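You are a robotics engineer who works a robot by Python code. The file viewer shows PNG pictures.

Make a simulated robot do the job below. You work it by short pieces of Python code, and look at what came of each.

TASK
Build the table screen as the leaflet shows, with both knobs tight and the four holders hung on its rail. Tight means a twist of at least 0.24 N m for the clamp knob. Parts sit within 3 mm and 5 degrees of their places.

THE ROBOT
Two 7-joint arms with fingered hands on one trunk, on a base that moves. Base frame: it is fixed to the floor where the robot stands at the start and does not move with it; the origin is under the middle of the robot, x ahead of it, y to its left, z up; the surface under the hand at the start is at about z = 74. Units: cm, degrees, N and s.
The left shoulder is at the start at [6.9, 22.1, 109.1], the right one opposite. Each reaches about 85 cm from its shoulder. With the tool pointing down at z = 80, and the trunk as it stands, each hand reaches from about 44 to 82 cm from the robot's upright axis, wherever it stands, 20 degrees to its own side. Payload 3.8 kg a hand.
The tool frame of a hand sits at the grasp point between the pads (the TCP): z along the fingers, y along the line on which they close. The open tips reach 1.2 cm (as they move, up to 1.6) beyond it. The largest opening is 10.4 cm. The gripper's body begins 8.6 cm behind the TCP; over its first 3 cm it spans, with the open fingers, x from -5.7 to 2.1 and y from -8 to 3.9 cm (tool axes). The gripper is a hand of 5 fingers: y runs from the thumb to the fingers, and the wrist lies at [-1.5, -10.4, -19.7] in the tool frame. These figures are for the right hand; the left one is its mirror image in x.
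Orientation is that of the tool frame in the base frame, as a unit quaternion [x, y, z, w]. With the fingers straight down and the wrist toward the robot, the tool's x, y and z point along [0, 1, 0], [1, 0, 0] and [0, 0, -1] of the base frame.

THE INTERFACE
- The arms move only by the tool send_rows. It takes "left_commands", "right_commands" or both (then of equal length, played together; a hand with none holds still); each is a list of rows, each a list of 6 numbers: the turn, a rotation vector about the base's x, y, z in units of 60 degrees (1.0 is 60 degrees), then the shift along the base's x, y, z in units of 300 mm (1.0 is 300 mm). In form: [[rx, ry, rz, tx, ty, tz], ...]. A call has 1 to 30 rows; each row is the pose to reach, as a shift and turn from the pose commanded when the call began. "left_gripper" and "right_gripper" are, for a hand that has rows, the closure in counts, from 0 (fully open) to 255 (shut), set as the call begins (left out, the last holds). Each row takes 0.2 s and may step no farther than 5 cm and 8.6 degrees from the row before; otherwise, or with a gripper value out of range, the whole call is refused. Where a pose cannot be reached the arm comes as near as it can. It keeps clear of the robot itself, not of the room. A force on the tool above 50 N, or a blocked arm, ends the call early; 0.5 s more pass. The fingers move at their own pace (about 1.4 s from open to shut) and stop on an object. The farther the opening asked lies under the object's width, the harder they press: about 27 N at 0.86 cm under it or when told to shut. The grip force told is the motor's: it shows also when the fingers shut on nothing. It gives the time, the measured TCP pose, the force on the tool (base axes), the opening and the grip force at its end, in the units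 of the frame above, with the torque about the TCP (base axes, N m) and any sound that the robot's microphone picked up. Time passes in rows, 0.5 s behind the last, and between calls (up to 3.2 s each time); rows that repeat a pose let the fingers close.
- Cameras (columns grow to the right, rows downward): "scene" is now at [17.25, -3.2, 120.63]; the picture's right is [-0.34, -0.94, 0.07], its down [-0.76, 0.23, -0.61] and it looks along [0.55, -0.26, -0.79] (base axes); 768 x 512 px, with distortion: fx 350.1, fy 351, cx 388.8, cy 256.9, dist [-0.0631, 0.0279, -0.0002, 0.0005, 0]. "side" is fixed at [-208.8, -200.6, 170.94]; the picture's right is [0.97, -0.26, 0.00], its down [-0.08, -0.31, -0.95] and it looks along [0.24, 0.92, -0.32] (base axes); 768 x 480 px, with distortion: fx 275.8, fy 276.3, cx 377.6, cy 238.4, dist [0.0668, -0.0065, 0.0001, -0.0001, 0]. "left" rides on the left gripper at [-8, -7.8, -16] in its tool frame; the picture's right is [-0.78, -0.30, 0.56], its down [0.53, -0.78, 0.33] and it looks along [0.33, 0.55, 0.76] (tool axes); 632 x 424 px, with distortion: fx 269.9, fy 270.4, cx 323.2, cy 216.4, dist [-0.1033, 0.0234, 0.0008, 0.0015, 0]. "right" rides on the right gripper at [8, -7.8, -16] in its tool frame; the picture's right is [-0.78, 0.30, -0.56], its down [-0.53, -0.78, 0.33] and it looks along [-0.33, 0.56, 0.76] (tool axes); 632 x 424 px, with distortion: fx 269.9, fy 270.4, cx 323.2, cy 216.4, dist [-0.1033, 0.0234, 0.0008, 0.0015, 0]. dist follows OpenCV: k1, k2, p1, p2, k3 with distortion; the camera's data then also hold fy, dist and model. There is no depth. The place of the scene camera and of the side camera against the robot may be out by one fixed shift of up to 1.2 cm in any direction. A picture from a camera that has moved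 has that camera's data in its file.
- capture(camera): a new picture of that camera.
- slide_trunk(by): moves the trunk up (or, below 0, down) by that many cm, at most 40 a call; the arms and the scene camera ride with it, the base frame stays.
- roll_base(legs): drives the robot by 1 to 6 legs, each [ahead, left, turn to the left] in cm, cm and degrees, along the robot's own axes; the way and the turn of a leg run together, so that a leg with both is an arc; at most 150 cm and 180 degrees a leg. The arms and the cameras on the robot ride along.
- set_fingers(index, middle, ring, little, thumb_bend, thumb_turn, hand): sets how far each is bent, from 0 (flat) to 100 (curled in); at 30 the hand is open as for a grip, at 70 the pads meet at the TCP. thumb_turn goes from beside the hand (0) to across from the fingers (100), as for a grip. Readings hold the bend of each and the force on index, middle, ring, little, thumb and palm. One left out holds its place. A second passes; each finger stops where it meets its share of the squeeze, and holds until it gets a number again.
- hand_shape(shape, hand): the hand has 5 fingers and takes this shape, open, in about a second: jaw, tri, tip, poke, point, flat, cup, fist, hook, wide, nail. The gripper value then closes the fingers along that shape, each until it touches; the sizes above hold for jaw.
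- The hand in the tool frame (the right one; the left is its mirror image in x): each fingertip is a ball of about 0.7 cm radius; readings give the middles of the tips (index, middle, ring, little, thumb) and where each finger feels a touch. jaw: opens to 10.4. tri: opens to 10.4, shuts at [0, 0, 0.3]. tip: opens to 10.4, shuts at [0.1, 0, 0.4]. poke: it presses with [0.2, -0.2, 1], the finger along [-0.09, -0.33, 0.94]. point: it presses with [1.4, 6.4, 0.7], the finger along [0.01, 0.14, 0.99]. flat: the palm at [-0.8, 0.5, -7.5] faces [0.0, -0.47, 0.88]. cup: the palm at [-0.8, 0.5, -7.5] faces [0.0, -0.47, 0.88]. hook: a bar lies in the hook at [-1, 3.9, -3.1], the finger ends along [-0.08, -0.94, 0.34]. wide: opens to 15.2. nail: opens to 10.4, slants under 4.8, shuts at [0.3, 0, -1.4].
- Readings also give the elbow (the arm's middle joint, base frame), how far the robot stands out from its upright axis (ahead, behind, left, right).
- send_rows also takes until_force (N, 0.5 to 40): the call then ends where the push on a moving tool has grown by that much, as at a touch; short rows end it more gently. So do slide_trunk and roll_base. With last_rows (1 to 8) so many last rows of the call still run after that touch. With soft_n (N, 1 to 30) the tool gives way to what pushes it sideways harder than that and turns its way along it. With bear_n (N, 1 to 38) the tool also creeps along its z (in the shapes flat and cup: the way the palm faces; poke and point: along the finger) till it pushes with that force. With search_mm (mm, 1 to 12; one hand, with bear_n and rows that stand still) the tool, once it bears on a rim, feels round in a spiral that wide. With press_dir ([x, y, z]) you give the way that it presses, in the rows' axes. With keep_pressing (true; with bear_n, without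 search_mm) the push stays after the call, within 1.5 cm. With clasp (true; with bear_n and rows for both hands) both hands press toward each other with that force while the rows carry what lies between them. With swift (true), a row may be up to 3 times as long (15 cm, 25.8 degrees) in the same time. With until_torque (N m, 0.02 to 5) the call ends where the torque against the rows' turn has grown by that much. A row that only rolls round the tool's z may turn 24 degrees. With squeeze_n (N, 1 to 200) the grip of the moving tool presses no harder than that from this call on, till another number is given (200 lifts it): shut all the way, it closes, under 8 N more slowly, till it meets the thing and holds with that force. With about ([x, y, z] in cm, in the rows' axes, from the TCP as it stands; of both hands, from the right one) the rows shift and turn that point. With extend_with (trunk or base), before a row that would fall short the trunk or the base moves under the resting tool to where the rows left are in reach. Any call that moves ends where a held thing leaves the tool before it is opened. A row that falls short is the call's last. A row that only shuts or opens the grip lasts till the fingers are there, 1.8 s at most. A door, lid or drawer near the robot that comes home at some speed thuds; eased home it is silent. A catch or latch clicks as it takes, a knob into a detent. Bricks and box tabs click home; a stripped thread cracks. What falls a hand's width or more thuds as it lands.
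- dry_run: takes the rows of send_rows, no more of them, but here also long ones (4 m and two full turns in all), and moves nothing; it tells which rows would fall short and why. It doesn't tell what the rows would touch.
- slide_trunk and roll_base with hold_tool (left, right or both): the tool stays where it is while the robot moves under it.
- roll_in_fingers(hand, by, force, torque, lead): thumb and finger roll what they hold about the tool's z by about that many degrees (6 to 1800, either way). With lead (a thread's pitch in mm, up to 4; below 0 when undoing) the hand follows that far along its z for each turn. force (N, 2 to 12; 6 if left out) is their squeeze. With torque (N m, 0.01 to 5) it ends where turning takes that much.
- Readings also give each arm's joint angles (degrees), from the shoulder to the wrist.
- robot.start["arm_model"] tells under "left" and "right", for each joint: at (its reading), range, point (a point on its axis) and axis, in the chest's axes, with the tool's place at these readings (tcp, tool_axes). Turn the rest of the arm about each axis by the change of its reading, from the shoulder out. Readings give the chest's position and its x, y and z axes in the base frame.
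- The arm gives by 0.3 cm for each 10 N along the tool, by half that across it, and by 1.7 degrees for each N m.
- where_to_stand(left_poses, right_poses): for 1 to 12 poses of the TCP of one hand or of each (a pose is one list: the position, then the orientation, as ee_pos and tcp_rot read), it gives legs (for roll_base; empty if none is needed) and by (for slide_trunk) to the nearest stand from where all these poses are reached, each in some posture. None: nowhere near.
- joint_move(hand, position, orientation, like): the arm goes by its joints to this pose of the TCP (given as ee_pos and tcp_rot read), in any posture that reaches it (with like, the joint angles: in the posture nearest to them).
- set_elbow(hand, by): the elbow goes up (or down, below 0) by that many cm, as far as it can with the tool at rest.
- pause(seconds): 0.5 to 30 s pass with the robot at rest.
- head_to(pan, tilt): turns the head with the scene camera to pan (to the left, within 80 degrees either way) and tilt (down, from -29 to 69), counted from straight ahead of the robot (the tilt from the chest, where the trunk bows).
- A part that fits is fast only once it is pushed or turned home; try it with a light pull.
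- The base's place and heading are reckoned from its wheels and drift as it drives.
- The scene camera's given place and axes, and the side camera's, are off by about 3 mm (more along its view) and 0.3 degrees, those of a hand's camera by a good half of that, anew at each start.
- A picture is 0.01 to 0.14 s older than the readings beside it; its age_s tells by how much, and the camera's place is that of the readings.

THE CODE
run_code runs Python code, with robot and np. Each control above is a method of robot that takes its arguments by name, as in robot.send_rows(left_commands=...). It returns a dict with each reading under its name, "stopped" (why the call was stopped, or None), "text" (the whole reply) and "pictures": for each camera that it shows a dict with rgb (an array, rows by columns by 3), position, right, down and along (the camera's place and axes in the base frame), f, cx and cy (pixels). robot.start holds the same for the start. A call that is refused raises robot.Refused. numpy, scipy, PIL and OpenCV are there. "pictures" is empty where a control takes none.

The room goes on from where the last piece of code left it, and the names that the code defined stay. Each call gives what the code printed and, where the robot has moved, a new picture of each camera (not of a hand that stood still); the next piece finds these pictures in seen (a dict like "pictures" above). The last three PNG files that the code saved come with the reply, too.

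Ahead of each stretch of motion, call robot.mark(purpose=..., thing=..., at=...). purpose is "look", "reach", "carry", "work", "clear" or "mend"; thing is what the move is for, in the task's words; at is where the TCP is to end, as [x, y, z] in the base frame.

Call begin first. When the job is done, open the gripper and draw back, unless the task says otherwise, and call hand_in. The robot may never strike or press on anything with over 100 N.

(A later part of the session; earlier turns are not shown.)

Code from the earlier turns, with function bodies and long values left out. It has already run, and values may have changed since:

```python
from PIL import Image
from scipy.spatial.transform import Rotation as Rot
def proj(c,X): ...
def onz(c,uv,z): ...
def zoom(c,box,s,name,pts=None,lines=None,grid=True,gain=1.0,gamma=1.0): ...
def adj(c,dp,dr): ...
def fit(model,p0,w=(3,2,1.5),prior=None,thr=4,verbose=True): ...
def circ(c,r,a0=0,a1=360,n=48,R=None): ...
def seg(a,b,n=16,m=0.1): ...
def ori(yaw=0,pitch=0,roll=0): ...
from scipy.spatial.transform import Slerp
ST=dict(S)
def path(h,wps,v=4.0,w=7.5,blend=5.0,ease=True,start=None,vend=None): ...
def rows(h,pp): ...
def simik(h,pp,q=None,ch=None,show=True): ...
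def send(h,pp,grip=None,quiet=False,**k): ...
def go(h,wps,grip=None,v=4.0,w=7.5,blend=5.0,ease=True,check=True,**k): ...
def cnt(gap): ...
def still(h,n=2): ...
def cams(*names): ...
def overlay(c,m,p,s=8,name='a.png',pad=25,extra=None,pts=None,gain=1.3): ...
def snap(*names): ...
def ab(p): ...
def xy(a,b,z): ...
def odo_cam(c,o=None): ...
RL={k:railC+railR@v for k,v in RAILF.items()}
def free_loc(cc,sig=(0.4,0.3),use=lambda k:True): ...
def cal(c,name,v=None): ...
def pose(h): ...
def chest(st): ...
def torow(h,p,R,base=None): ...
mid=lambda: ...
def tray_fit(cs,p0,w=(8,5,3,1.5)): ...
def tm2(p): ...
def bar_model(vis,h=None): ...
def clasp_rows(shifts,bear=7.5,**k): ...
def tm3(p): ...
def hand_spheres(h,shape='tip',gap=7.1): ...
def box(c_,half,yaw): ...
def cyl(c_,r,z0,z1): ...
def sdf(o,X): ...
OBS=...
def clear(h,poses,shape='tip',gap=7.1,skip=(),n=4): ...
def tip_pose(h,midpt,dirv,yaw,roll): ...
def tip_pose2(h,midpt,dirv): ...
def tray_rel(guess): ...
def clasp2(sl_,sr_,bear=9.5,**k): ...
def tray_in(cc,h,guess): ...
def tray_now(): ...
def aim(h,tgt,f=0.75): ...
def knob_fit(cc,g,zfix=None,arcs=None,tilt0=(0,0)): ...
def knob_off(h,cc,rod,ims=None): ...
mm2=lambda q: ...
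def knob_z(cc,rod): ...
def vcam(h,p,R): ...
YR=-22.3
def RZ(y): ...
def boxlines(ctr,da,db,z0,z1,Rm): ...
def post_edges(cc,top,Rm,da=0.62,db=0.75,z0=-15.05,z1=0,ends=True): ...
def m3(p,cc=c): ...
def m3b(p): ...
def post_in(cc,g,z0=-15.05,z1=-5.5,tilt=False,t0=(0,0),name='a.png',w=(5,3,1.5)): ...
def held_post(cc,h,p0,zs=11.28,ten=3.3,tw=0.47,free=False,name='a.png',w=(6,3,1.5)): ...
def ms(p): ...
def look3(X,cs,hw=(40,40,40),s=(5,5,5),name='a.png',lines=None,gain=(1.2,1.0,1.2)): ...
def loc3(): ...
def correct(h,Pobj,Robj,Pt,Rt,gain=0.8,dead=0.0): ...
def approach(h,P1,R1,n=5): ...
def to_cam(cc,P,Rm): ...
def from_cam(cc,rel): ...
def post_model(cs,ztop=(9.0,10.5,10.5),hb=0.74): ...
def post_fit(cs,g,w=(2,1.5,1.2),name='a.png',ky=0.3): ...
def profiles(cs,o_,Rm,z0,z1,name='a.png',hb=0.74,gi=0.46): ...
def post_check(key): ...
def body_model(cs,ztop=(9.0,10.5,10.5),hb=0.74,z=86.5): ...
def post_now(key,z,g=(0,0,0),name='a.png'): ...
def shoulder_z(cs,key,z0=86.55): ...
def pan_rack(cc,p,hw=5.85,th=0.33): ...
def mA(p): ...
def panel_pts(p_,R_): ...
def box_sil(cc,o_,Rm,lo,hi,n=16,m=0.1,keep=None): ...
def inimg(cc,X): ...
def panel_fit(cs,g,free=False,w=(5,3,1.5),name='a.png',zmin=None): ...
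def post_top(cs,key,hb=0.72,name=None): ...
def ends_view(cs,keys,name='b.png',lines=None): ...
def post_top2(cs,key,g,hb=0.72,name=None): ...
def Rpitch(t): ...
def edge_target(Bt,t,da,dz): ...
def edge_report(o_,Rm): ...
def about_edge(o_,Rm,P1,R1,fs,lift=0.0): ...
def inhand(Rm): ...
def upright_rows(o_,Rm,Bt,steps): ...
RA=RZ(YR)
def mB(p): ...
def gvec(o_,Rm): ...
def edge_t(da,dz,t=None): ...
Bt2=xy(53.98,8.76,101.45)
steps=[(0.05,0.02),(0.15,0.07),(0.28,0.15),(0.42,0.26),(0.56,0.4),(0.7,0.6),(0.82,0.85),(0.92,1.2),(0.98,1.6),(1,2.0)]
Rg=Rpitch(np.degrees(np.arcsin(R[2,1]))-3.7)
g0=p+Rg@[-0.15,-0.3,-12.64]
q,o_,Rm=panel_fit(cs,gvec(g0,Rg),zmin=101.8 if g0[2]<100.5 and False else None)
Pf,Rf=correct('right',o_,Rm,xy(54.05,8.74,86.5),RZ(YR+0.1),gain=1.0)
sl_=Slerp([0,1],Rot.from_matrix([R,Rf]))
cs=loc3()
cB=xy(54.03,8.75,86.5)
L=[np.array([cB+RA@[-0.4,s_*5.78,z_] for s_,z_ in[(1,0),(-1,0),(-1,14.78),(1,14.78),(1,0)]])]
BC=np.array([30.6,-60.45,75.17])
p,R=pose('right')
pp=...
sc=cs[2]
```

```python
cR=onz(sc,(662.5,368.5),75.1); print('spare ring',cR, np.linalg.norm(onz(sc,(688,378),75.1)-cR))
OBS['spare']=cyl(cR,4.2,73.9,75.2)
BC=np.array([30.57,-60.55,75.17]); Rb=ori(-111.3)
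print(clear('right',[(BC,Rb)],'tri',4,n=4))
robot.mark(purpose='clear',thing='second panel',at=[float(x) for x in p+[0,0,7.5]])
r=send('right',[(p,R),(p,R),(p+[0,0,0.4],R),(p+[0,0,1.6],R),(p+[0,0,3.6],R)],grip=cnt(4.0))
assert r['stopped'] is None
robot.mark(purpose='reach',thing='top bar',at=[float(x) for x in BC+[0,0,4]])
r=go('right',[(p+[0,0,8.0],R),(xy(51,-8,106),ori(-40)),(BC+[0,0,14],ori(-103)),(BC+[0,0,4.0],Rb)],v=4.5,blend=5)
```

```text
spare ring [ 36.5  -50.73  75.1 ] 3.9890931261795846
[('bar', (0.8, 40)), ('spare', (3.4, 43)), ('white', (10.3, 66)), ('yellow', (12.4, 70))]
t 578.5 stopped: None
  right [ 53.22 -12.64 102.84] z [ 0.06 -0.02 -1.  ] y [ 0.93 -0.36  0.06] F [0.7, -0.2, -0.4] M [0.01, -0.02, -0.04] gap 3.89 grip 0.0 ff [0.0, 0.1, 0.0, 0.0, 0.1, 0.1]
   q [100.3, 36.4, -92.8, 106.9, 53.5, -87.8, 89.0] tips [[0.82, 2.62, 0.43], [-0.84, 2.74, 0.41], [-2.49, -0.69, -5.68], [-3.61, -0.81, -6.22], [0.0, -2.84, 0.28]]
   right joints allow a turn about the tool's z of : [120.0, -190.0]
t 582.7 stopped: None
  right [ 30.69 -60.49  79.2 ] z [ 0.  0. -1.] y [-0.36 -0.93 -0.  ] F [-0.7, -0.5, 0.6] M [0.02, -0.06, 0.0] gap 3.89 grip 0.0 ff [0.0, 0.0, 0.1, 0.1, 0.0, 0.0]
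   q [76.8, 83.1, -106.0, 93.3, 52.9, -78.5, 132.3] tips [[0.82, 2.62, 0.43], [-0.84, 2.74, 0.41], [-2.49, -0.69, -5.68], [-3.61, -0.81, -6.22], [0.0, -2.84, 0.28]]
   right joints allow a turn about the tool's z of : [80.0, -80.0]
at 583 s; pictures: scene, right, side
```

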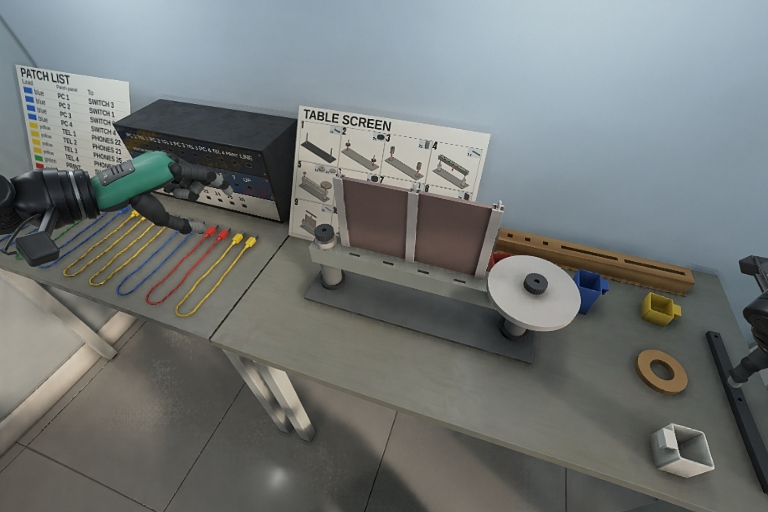

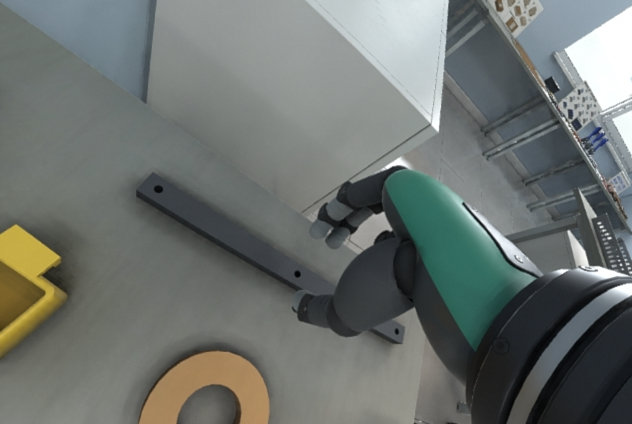

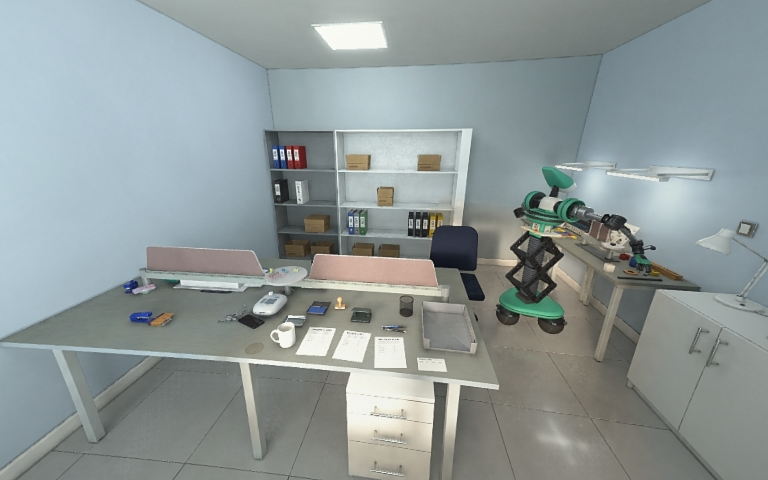

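```python
rc,sc=cams('right','scene')
def blob(cc,uv,r_=7):
    g=cc['rgb'].astype(float).mean(2); u0,v0=np.round(uv).astype(int); P=g[v0-r_:v0+r_+1,u0-r_:u0+r_+1]
    lo=P.min(); bg=np.median(P[P<np.percentile(P,60)]); w_=np.clip((bg-P)/(bg-lo),0,1); w_[w_<0.3]=0
    vv,uu=np.mgrid[v0-r_:v0+r_+1,u0-r_:u0+r_+1]; return np.array([(uu*w_).sum(),(vv*w_).sum()])/w_.sum()
H=[blob(rc,uv,6) for uv in[(158,189),(297,274),(396,331)]]; print(H)
for z in(75.1,75.17,75.25):
    X=np.array([onz(rc,h_,z) for h_ in H]); print(z,X[1],np.linalg.norm(np.diff(X,axis=0),axis=1),np.degrees(np.arctan2(*(X[0]-X[2])[[1,0]])))
mb=bar_model([(rc,[('h',1),('h',0),('h',-1),('R',2,13),('Lb',3,13),('L',3,13),('E',1)]),(sc,[('h',1),('R',6,13),('Lb',-11,13),('E',1)])])
q=fit(mb,[30.57,-60.55,75.17,-21.3,0.93,13.55,1.15],w=(4,2.5,1.5),thr=2)
overlay(rc,mb,q,s=4,name='a.png',gain=1.5)
```

```text
[array([158.02, 188.96]), array([297.06, 273.7 ]), array([396.39, 331.16])]
75.1 [ 30.21 -60.66  75.1 ] [12.48 12.47] -21.80273305481661
75.17 [ 30.25 -60.65  75.17] [12.43 12.43] -21.802733054816624
75.25 [ 30.29 -60.63  75.25] [12.38 12.38] -21.802733054816613
fit [ 30.67 -60.47  75.4  -21.07   0.93  13.15   1.22] n 98 med 0.37
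at 583 s; pictures: a.png
```

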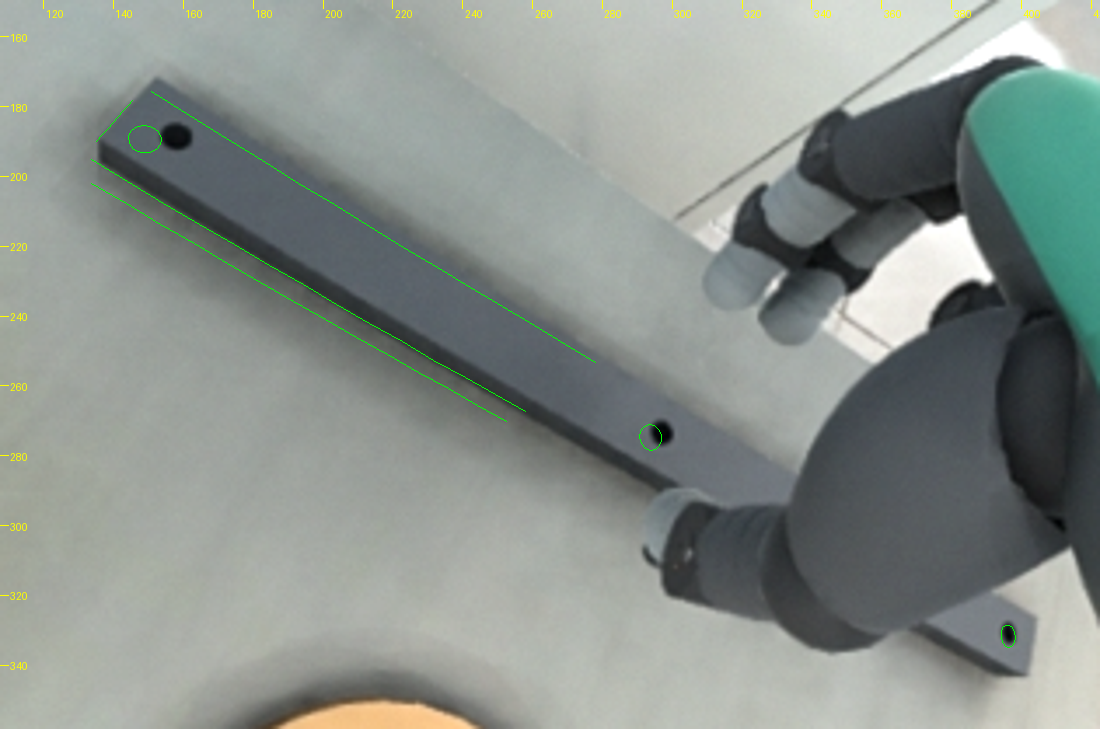

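```python
def mb(p):
    Rm=RZ(p[3]); T=lambda Q:p[:3]+np.array(Q)@Rm.T; w_,l_,hh,rr=p[4:8]
    L=[(rc,T(circ([k*12.5,0,0],rr,n=14))) for k in(1,0,-1)]
    L+=[(rc,T(seg([2,-w_,0],[13,-w_,0],14,0))),(rc,T(seg([3,w_,-hh],[13,w_,-hh],14,0))),(rc,T(seg([3,w_,0],[13,w_,0],14,0))),(rc,T(seg([l_,w_,0],[l_,-w_,0],8,0.2))),(rc,T(seg([-l_,w_,0],[-l_,-w_,0],8,0.2)))]
    return L
q=fit(mb,[30.2,-60.66,75.08,-21.8,0.9,13.5,1.2,0.3],w=(2.5,1.5,1.2),thr=2)
overlay(rc,mb,q,s=4,name='a.png',gain=1.5); QB=q
```

```text
fit [ 30.2  -60.68  75.07 -21.81   0.91  13.6    1.17   0.28] n 94 med 0.07
at 583 s; pictures: a.png
```

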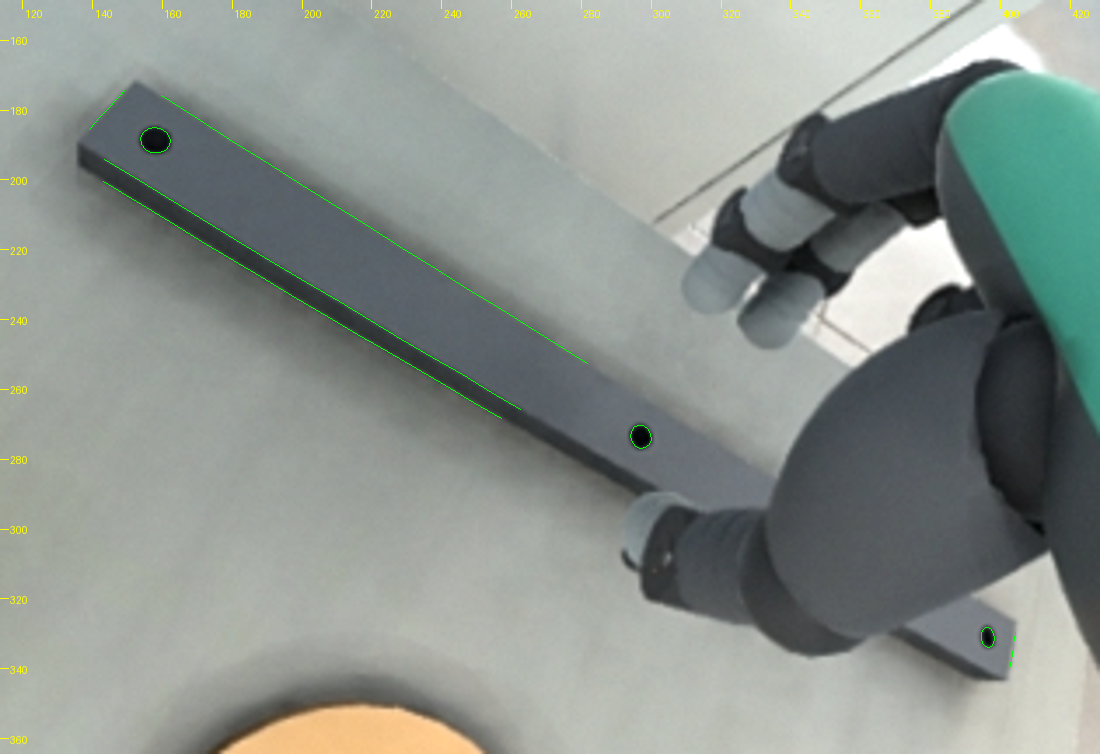

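```python
G=np.array([30.2,-60.68,75.15]); Rb=ori(-111.8); G=G+Rb@[0,0.08,0]
robot.mark(purpose='reach',thing='top bar',at=[float(x) for x in G])
pp=approach('right',np.r_[aim('right',G,0.9),G[2]+0.25],Rb,5); pp+=[(pp[-1][0]+[0,0,-0.15],Rb),(pp[-1][0]+[0,0,-0.25],Rb)]
r=send('right',pp,grip=cnt(3.0),until_force=3)
```

```text
t 585.0 stopped: None
  right [ 29.94 -60.61  75.29] z [ 0.  0. -1.] y [-0.37 -0.93 -0.  ] F [-0.1, 0.4, 1.9] M [0.01, -0.04, 0.01] gap 3.0 grip 0.1 ff [0.0, 0.0, 0.0, 0.0, 0.4, 0.0]
   q [72.2, 79.3, -107.5, 88.4, 53.0, -73.4, 135.9] tips [[0.8, 2.26, 0.38], [-0.82, 2.23, 0.44], [-2.47, -0.72, -5.52], [-3.6, -0.82, -6.03], [-0.02, -2.37, 0.37]]
   right_touch : [None, None, None, None, [0.38, -2.61, 1.13]]
   right joints allow a turn about the tool's z of : [100.0, -90.0]
at 585 s; pictures: scene, right, side
```

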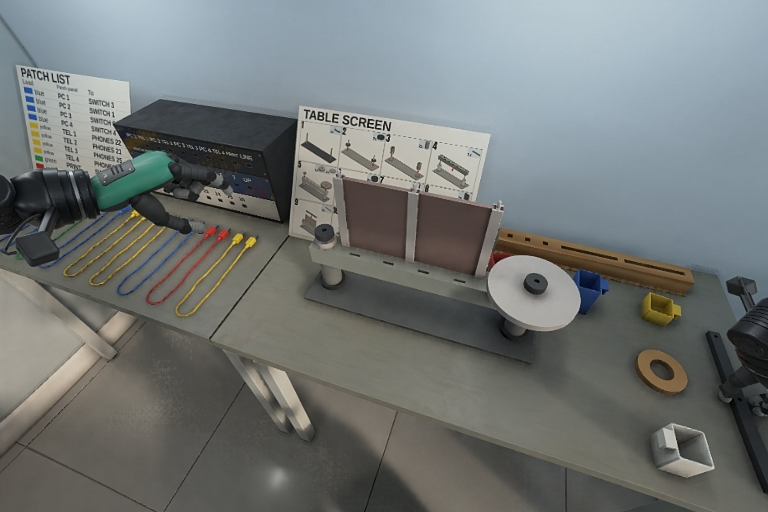

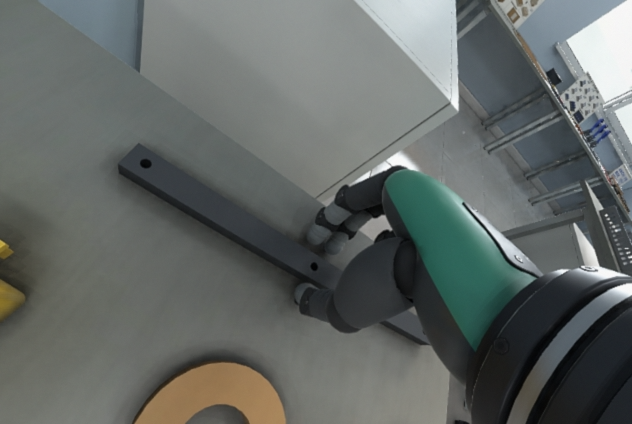

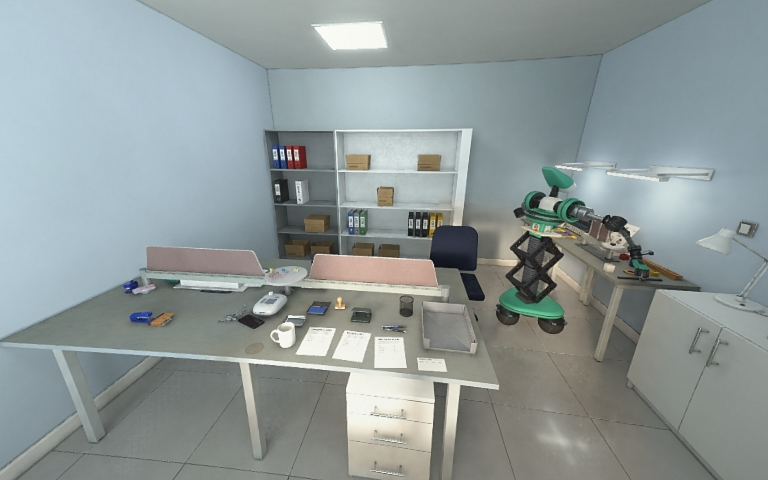

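```python
r=send('right',still('right',1),grip=255,squeeze_n=9)
rc=cams('right')[0] if False else snap('right')[0]
print(ST['right_finger forces'])
```

```text
t 586.3 stopped: None
  right [ 29.96 -60.58  75.32] z [ 0.  0. -1.] y [-0.37 -0.93 -0.  ] F [-0.3, 0.9, 0.7] M [-0.01, -0.01, 0.01] gap 1.22 grip 9.3 ff [4.6, 2.7, 0.0, 0.0, 7.6, 0.1]
   q [72.3, 79.3, -107.5, 88.5, 53.0, -73.5, 135.9] tips [[0.87, 1.38, 0.41], [-0.79, 1.45, 0.33], [-2.59, -0.69, -5.7], [-3.6, -0.84, -6.41], [0.0, -1.5, 0.29]]
   left_mean force : [0.0, 0.04, 0.05]
   right_mean force : [0.24, 0.31, 1.26]
   right_touch : [[0.86, 0.86, 0.53], [-0.87, 0.86, 0.4], None, None, [-0.03, -0.88, 0.41]]
   right joints allow a turn about the tool's z of : [100.0, -90.0]
[4.6, 2.7, 0.0, 0.0, 7.6, 0.1]
at 586 s; pictures: scene, right, side
```

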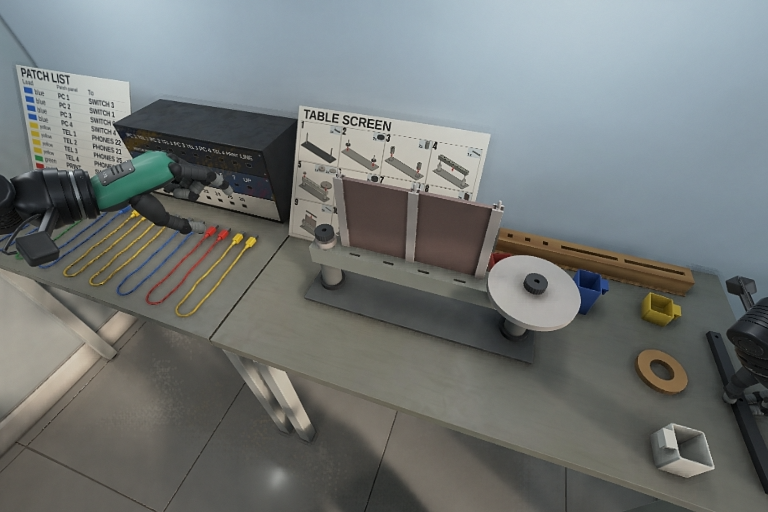

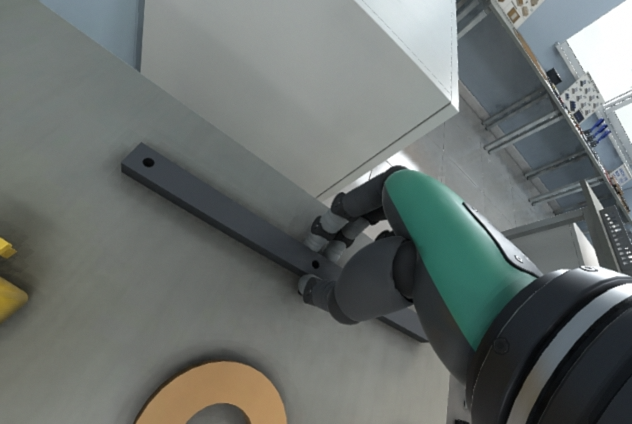

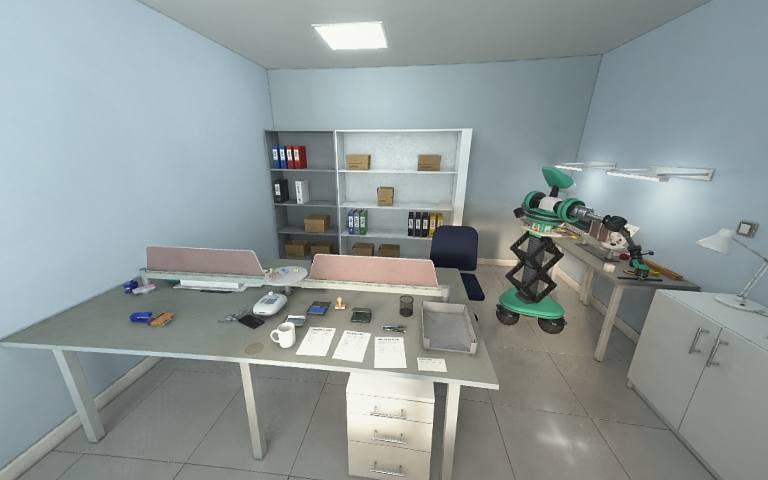

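```python
p,R=pose('right'); pG=p.copy()
def bar_inhand(rc,g,name='a.png'):
    p,R=pose('right'); B=R@np.array([[1,0,0],[0,-1,0],[0,0,-1.]])
    def fr(x): return p+B@x[:3],B@Rot.from_rotvec(np.radians(x[3:6])).as_matrix()
    def mm(x):
        o_,Rm=fr(x); T=lambda Q:o_+np.array(Q)@Rm.T; w_,l_,hh,rr=0.91,13.6,1.18,0.28
        s_=np.sign((rc['position']-o_)@Rm[:,1])
        L=[(rc,T(circ([k*12.5,0,0],rr,n=14))) for k in(1,0)]
        L+=[(rc,T(seg([2.5,-s_*w_,0],[13,-s_*w_,0],14,0))),(rc,T(seg([2,s_*w_,-hh],[13,s_*w_,-hh],14,0))),(rc,T(seg([2,s_*w_,0],[13,s_*w_,0],14,0))),(rc,T(seg([l_,w_,0],[l_,-w_,0],8,0.2))),(rc,T(seg([-10.5,s_*w_,-hh],[-13,s_*w_,-hh],6,0)))]
        return L
    x=fit(mm,g,w=(4,2.5,1.5,1.2),thr=2,prior=lambda x:[(x[1]-g[1])*3,(x[3]-g[3])*0.1])
    if name: overlay(rc,mm,x,s=3.5,name=name,gain=1.4)
    return x,*fr(x)
xb0,_,_=bar_inhand(rc,[0.2,0,-0.25,0,0,0],'b.png')
robot.mark(purpose='carry',thing='top bar',at=[float(x) for x in p+[0,0,4]])
r=send('right',[(p+[0,0,z],R) for z in(0.15,0.6,1.4,2.6,4.0)])
rc=snap('right')[0]; xb,o_,Rm=bar_inhand(rc,xb0)
```

```text
fit [ 0.25 -0.05 -0.24 -0.04  0.01  0.22] n 86 med 0.07
t 587.7 stopped: None
  right [ 29.9  -60.53  79.17] z [ 0.  0. -1.] y [-0.37 -0.93 -0.  ] F [0.0, 0.6, -0.8] M [0.01, -0.02, 0.03] gap 1.18 grip 8.8 ff [5.0, 3.9, 0.0, 0.0, 8.8, 0.0]
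   q [74.8, 84.3, -104.4, 94.3, 52.8, -78.5, 133.2] tips [[0.92, 1.23, 0.45], [-0.93, 1.31, 0.3], [-2.48, -0.51, -6.48], [-3.56, -0.59, -7.0], [0.0, -1.5, 0.29]]
   right_touch : [[0.95, 0.83, 0.42], [-0.9, 0.94, 0.31], None, None, [-0.03, -0.85, 0.34]]
   right joints allow a turn about the tool's z of : [80.0, -90.0]
fit [ 0.21 -0.21 -0.21  0.19  1.83  1.99] n 85 med 0.17
at 588 s; pictures: scene, right, side, b.png, a.png
```

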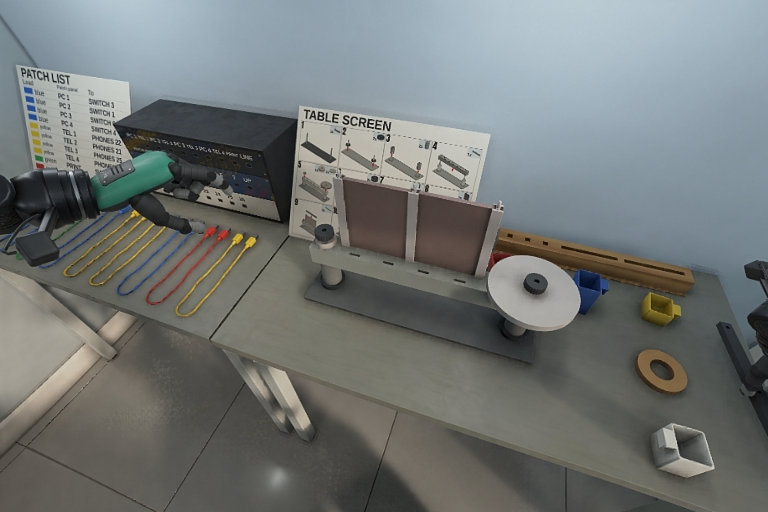

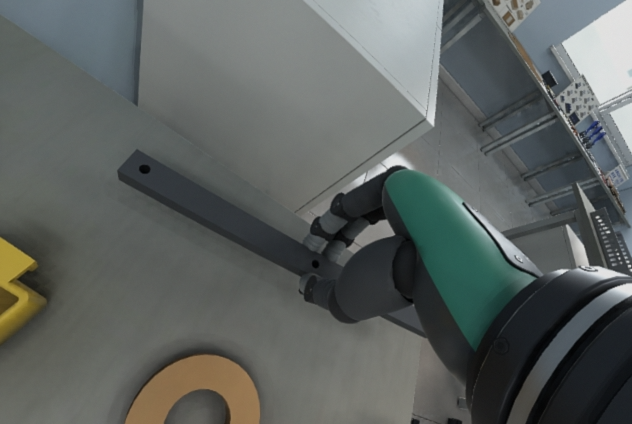

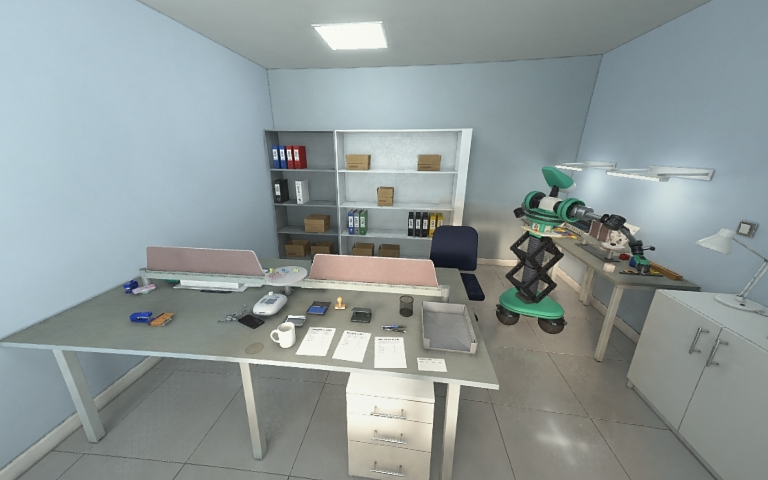

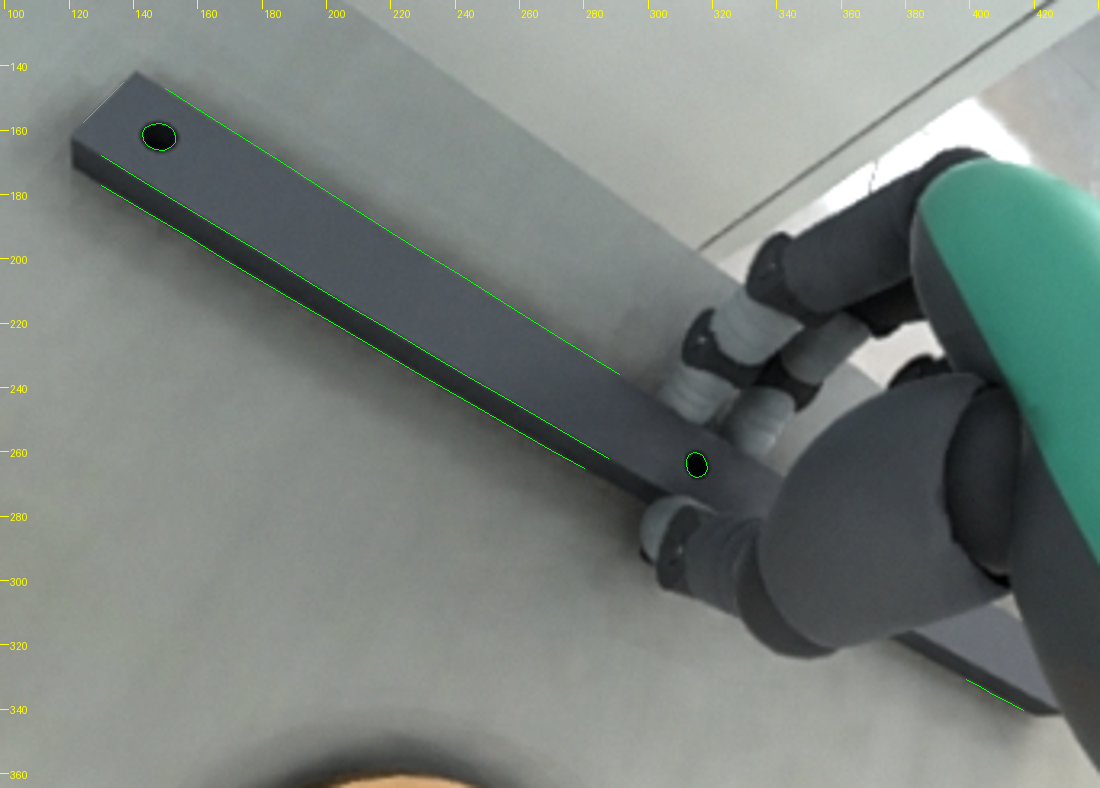

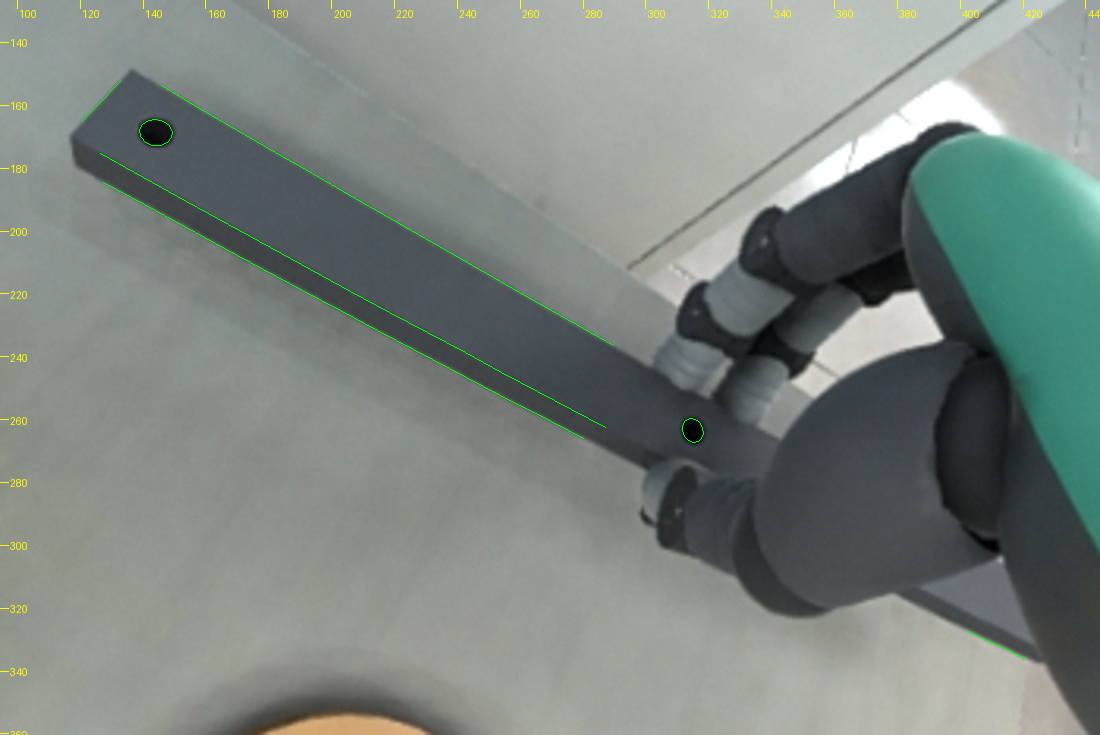

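```python
OBS.pop('bar',None)
BT=xy(53.9,15.0,102.63); RBT=RZ(-22.18+90)
xb_=np.array([0.22,-0.12,-0.22,0,0.9,1.6])
p,R=pose('right'); Bm=R@np.diag([1,-1,-1.]); o_=p+Bm@xb_[:3]; Rm=Bm@Rot.from_rotvec(np.radians(xb_[3:])).as_matrix()
T1,R1=correct('right',o_,Rm,BT+[0,0,2.5],RBT,gain=1.0)
wps=[(p+[1,2,13],ori(-104)),(xy(51,-8,108.5),ori(-45)),(T1+[0,0,3.2],R1),(T1,R1)]
pp=path('right',wps,v=3.4,w=5.5,blend=6)
print(len(pp),robot.dry_run(right_commands=rows('right',pp))['text'].split('\n')[0]); simik('right',pp)
rel=[R.T@(o_+Rm@[x,y,z]-p) for x in np.linspace(-13.6,13.6,15) for y in(-.9,.9) for z in(0,-1.2)]; best={}
for P_,R_ in pp:
    X=P_+np.array(rel)@R_.T
    for k,o in OBS.items():
        d=sdf(o,X).min()
        if d<best.get(k,(99,))[0]: best[k]=(round(float(d),1),ab(P_).round(1))
bs=sorted(best.items(),key=lambda x:x[1][0])[:6]; print(bs)
assert bs[0][1][0]>1.0 and len(pp)<=30
robot.mark(purpose='carry',thing='top bar',at=[float(x) for x in T1])
r=send('right',pp)
```

```text
25 every row is in reach
right q [ 98.  24. -85.  94.  56. -94.  87.] elbow [ 29. -33. 122.] err 0.01 0.0 worst 0.01
[('P1', (1.1, array([ 53.8,  14.8, 105.3]))), ('P2', (1.1, array([ 53.8,  14.8, 105.3]))), ('P3', (1.1, array([ 53.8,  14.8, 105.3]))), ('panA', (2.7, array([ 53.8,  14.8, 105.3]))), ('panB', (2.7, array([ 53.8,  14.8, 105.3]))), ('yellow_hook', (5.9, array([ 51. , -44. ,  80.5])))]
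t 593.2 stopped: None
  right [ 55.55  -7.13 105.53] z [ 0.01  0.01 -1.  ] y [ 0.92 -0.4   0.01] F [0.1, 0.4, -0.9] M [-0.02, 0.0, -0.01] gap 1.19 grip 9.1 ff [5.3, 3.6, 0.0, 0.0, 9.1, 0.0]
   q [97.8, 24.2, -85.8, 93.5, 55.6, -93.0, 87.1] tips [[0.92, 1.23, 0.45], [-0.93, 1.31, 0.3], [-2.51, -0.42, -6.55], [-3.58, -0.5, -6.99], [0.0, -1.5, 0.29]]
   right_touch : [[0.84, 0.77, 0.39], [-0.96, 0.89, 0.24], None, None, [-0.07, -1.05, 0.27]]
   right joints allow a turn about the tool's z of : [90.0, -150.0]
at 593 s; pictures: scene, right, side
```

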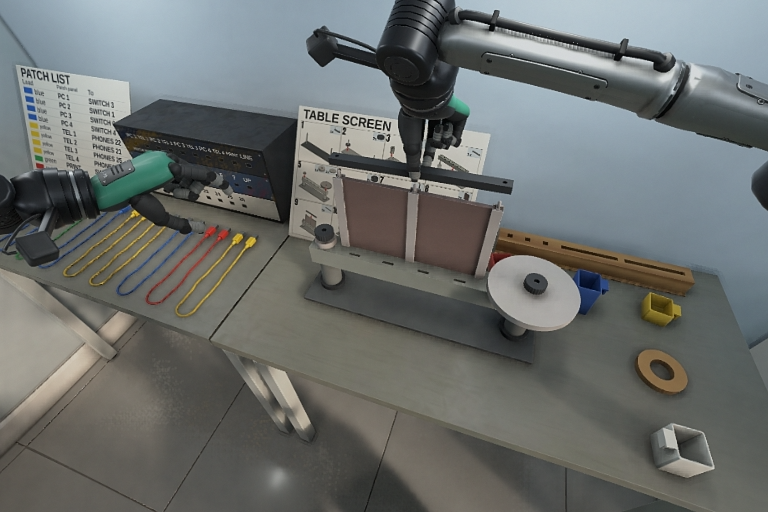

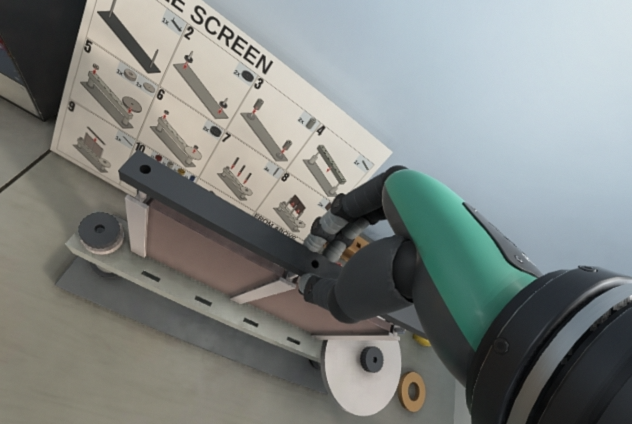

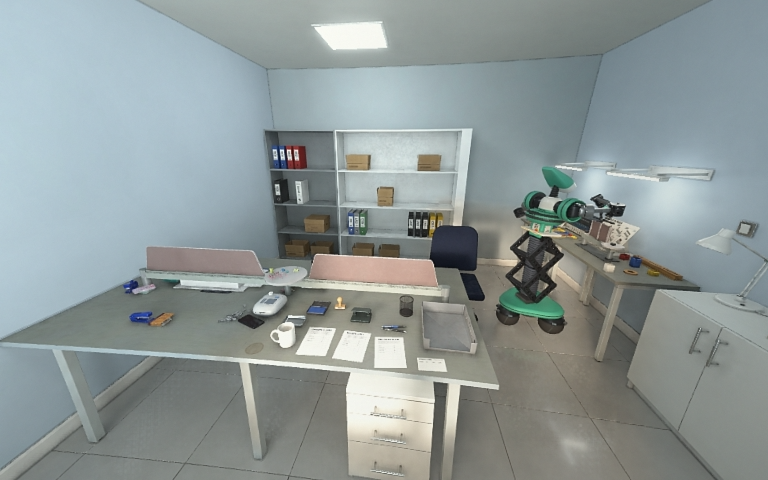

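```python
cs=loc3()
p,R=pose('right'); Bm=R@np.diag([1,-1,-1.]); o_=p+Bm@xb_[:3]; Rm=Bm@Rot.from_rotvec(np.radians(xb_[3:])).as_matrix()
def bar_lines(o_,Rm):
    T=lambda Q:o_+np.array(Q)@Rm.T
    return [T([[13.6,.9,z],[-13.6,.9,z],[-13.6,-.9,z],[13.6,-.9,z],[13.6,.9,z]]) for z in(0,-1.2)]+[T(circ([k*12.5,0,0],.28,n=12)) for k in(1,0,-1)]
def views3(cs,pts,lines=None,hw=22,s=9,name='a.png',gain=1.25):
    ims=[]
    for X in pts:
        row=[]
        for cc in cs:
            u_,v_=proj(cc,X)[0].astype(int); row.append(zoom(cc,(u_-hw,v_-int(hw*.8),u_+hw,v_+int(hw*.8)),s,None,gain=gain,gamma=0.8,lines=None if lines is None else [proj(cc,e) for e in lines]))
        im=Image.new('RGB',(sum(i.width for i in row),row[0].height)); x=0
        for i in row: im.paste(i,(x,0)); x+=i.width
        ims.append(im)
    o=Image.new('RGB',(ims[0].width,sum(i.height for i in ims))); y=0
    for i in ims: o.paste(i,(0,y)); y+=i.height
    o.save(name)
PINS=[xy(53.77,27.55,101.45),xy(53.88,15.03,101.45),xy(54.03,2.42,101.45)]
views3(cs,[P_+[0,0,1.8] for P_ in PINS],bar_lines(o_,Rm)+[np.array([P_,P_+[0,0,1.2]]) for P_ in PINS],hw=26,s=8)
Image.fromarray(cs[1]['rgb']).save('b.png')
```

```text
loc 55 0 [-0.07 -0.09 -0.1  -0.04 -0.11  0.1 ] | loc 33 0 [ 0.3   0.19 -0.21 -0.08  0.24 -0.23] | loc 24 0 [ 0.07  0.02 -0.17  0.    0.14 -0.03] |
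at 593 s; pictures: a.png, b.png
```

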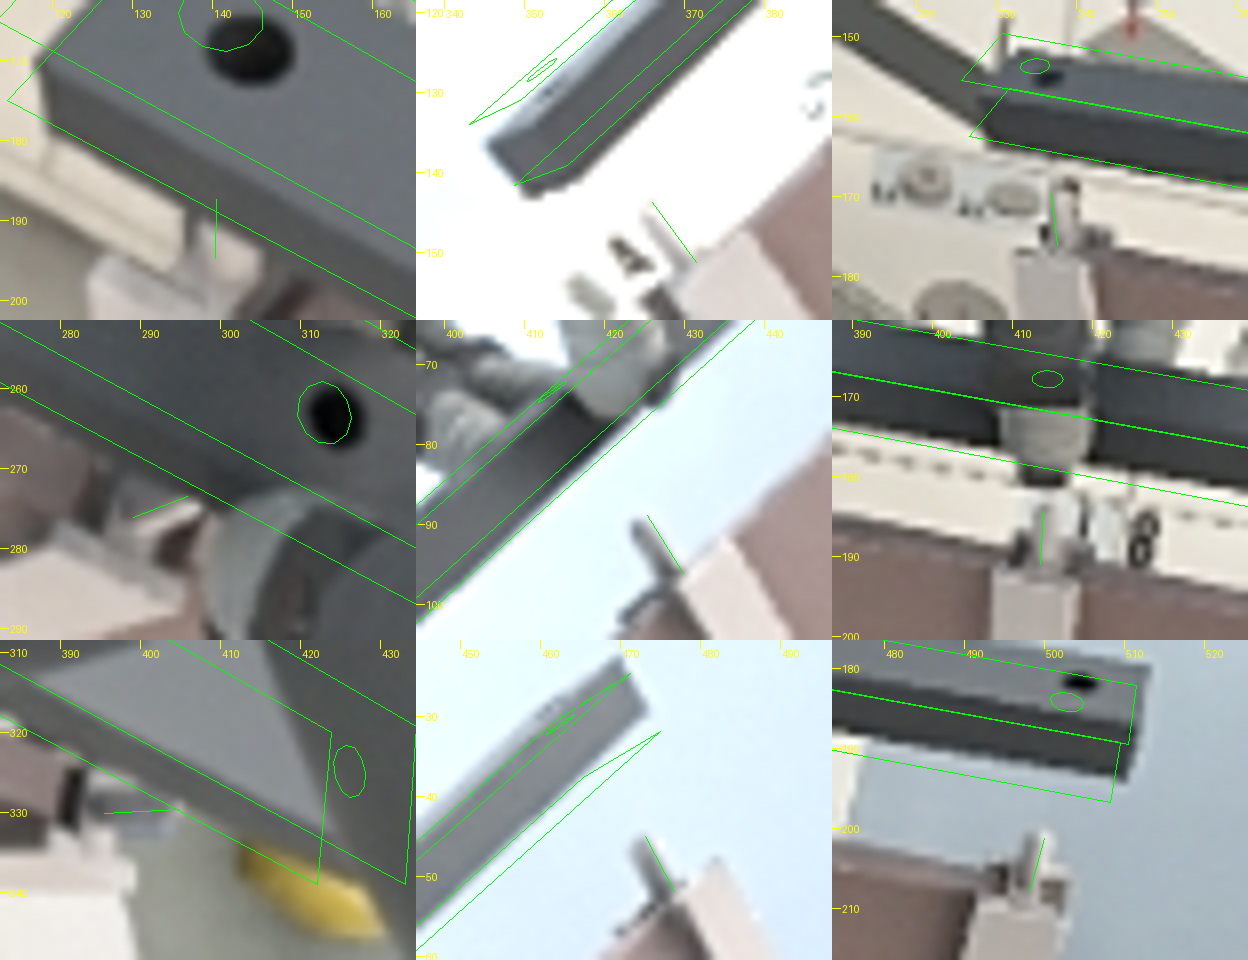

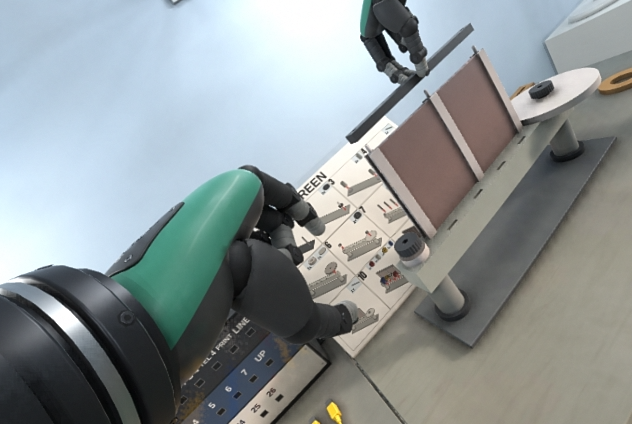

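```python
print({k:ab(v).round(2) for k,v in RL.items() if hasattr(v,'shape') and v.shape==(3,)})
```

```text
{'railL': array([52.94, 31.5 , 86.5 ]), 'railR': array([53.26, -6.59, 86.5 ]), 'sq1': array([53.85, 27.42, 86.5 ]), 'sq2': array([54.02, 14.95, 86.5 ]), 'sq3': array([54.13,  2.53, 86.5 ]), 'sl1': array([51.66, 25.  , 86.5 ]), 'sl2': array([51.72, 18.49, 86.5 ]), 'sl3': array([51.78, 11.95, 86.5 ]), 'sl4': array([51.85,  5.42, 86.5 ])}
at 593 s; pictures: none, as the robot has not moved
```

```python
LC=np.array([0.06,-0.15,-0.09,0.11,0.1,0.21]); RC0=np.array([0.1,-0.12,-0.08,0.04,0.03,0.1]); SC0=np.array([0.01,0.03,0,0,0,0])
def raw3(): return [adj(c_,x[:3],x[3:]) for c_,x in zip(snap('right','left','scene'),(RC0,LC,SC0))]
def pin_tip(cc,P_,ax=np.array([0,0,1.])):
    v=P_-cc['position']; s_=np.cross(ax,v); s_/=np.linalg.norm(s_)
    return [(cc,seg(P_+k*0.25*s_+ax*0.35,P_+k*0.25*s_+ax*0.95,6,0)) for k in(1,-1)]
def bar_joint(cs,o_,Rm,pins,name='a.png',usepins=True,w=(3.5,2,1.3)):
    keys=['sq1','sq2','sq3']
    def unpack(x):
        return o_+x[:3],Rm@Rot.from_rotvec(np.radians(x[3:6])).as_matrix(),[P_+xy(x[6+2*i],x[7+2*i],0) for i,P_ in enumerate(pins)],[adj(c_,x[12+6*i:15+6*i],x[15+6*i:18+6*i]) for i,c_ in enumerate(cs)]
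    def mm(x):
        o2,R2,pn,(c0,c1,c2)=unpack(x); T=lambda Q:o2+np.array(Q)@R2.T; w_,l_,hh,rr=0.91,13.6,1.18,0.28
        # bar y: +y toward the robot
        E=lambda c_,y,z,x0,x1,n=12:(c_,T(seg([x0,y,z],[x1,y,z],n,0)))
        L=[(c0,T(circ([k*12.5,0,0],rr,n=14))) for k in(1,0)]+[E(c0,-w_,0,2.5,13),E(c0,w_,-hh,3,11),E(c0,w_,0,2,13),(c0,T(seg([l_,w_,0],[l_,-w_,0],8,0.2))),E(c0,w_,-hh,-10.5,-13,5)]
        L+=[E(c1,w_,-hh,3,13),E(c1,w_,-hh,-3,-13),E(c1,-w_,0,-5,-13),(c1,T(seg([l_,-w_,0],[l_,-w_,-hh],5,0.2))),(c1,T(seg([l_,-w_,-hh],[l_,w_,-hh],6,0.2))),(c1,T(seg([-l_,w_,0],[-l_,w_,-hh],5,0.2)))]
        L+=[E(c2,w_,-hh,2,13),E(c2,w_,-hh,-2,-13),E(c2,w_,0,2,13),E(c2,w_,0,-2,-13),E(c2,-w_,0,-8,-13),E(c2,-w_,0,2,13),(c2,T(seg([-l_,w_,0],[-l_,-w_,0],5,0.2))),(c2,T(seg([-l_,w_,0],[-l_,w_,-hh],5,0.2)))]
        L+=[(c2,T(circ([k*12.5,0,0],rr,n=10))) for k in(1,-1)]
        for i,(key,top) in enumerate(zip(keys,pn)):
            ax=top-RL[key]; ax/=np.linalg.norm(ax); Rp=Rot.from_rotvec(np.cross([0,0,1],ax)).as_matrix()@RZ(YR)
            F=lambda c_,a_,b_,z0=-14,z1=-0.5:(c_,seg(top+Rp@[a_*.73,b_*.73,z0],top+Rp@[a_*.73,b_*.73,z1],14,0))
            L+=[F(c1,-1,-1),F(c1,-1,1),F(c2,-1,-1),F(c2,-1,1)]
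            if i==0: L+=[F(c0,-1,-1),F(c0,-1,1)]
            if i==1: L+=[F(c0,-1,1,-14,-1)]
            if usepins: L+=pin_tip(c1,top)+(pin_tip(c2,top) if i==2 else [])
        return L
    def pr(x): return np.r_[x[6:12]/0.6,np.concatenate([np.r_[x[12+6*i:15+6*i]/0.15,x[15+6*i:18+6*i]/0.12] for i in range(3)])*0.5,x[3]*0.05]
    x=fit(mm,np.zeros(30),w=w,thr=2.5,prior=pr,verbose=False); o2,R2,pn,cn=unpack(x)
    Hs=[o2+R2@[k*12.5,0,-1.18] for k in(1,0,-1)]
    for H_,P_ in zip(Hs,pn): print('hole',ab(H_),'pin',ab(P_),'d',ab(H_-P_))
    print('roll about length',np.degrees(np.arcsin(R2[2,1])),'cams',x[12:].round(2))
    if name: views3(cn,[P_+[0,0,(o2[2]-101.45)*0.45] for P_ in pn],bar_lines(o2,R2)+[np.array([P_,P_+[0,0,1.2]]) for P_ in pn],hw=26,s=8,name=name)
    return o2,R2,pn,cn
cs=raw3()
Rg=Rm@Rot.from_rotvec(np.radians([0,1.3,0.2])).as_matrix()
o_,Rm,PINS,cn=bar_joint(cs,o_+Rm@[-0.05,-0.03,0],Rg,PINS)
```

```text
hole [ 54.09  27.41 103.9 ] pin [ 54.01  27.61 101.45] d [ 0.08 -0.19  2.45]
hole [ 54.3   14.92 104.16] pin [ 54.08  14.98 101.45] d [ 0.22 -0.06  2.71]
hole [ 54.52   2.43 104.41] pin [ 54.34   2.3  101.45] d [0.18 0.13 2.96]
roll about length 0.3178364090433305 cams [-0.01  0.04  0.13 -0.28  0.07 -0.01 -0.05  0.   -0.01  0.01 -0.06 -0.   -0.1  -0.06 -0.09  0.06  0.07 -0.01]
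at 593 s; pictures: a.png
```

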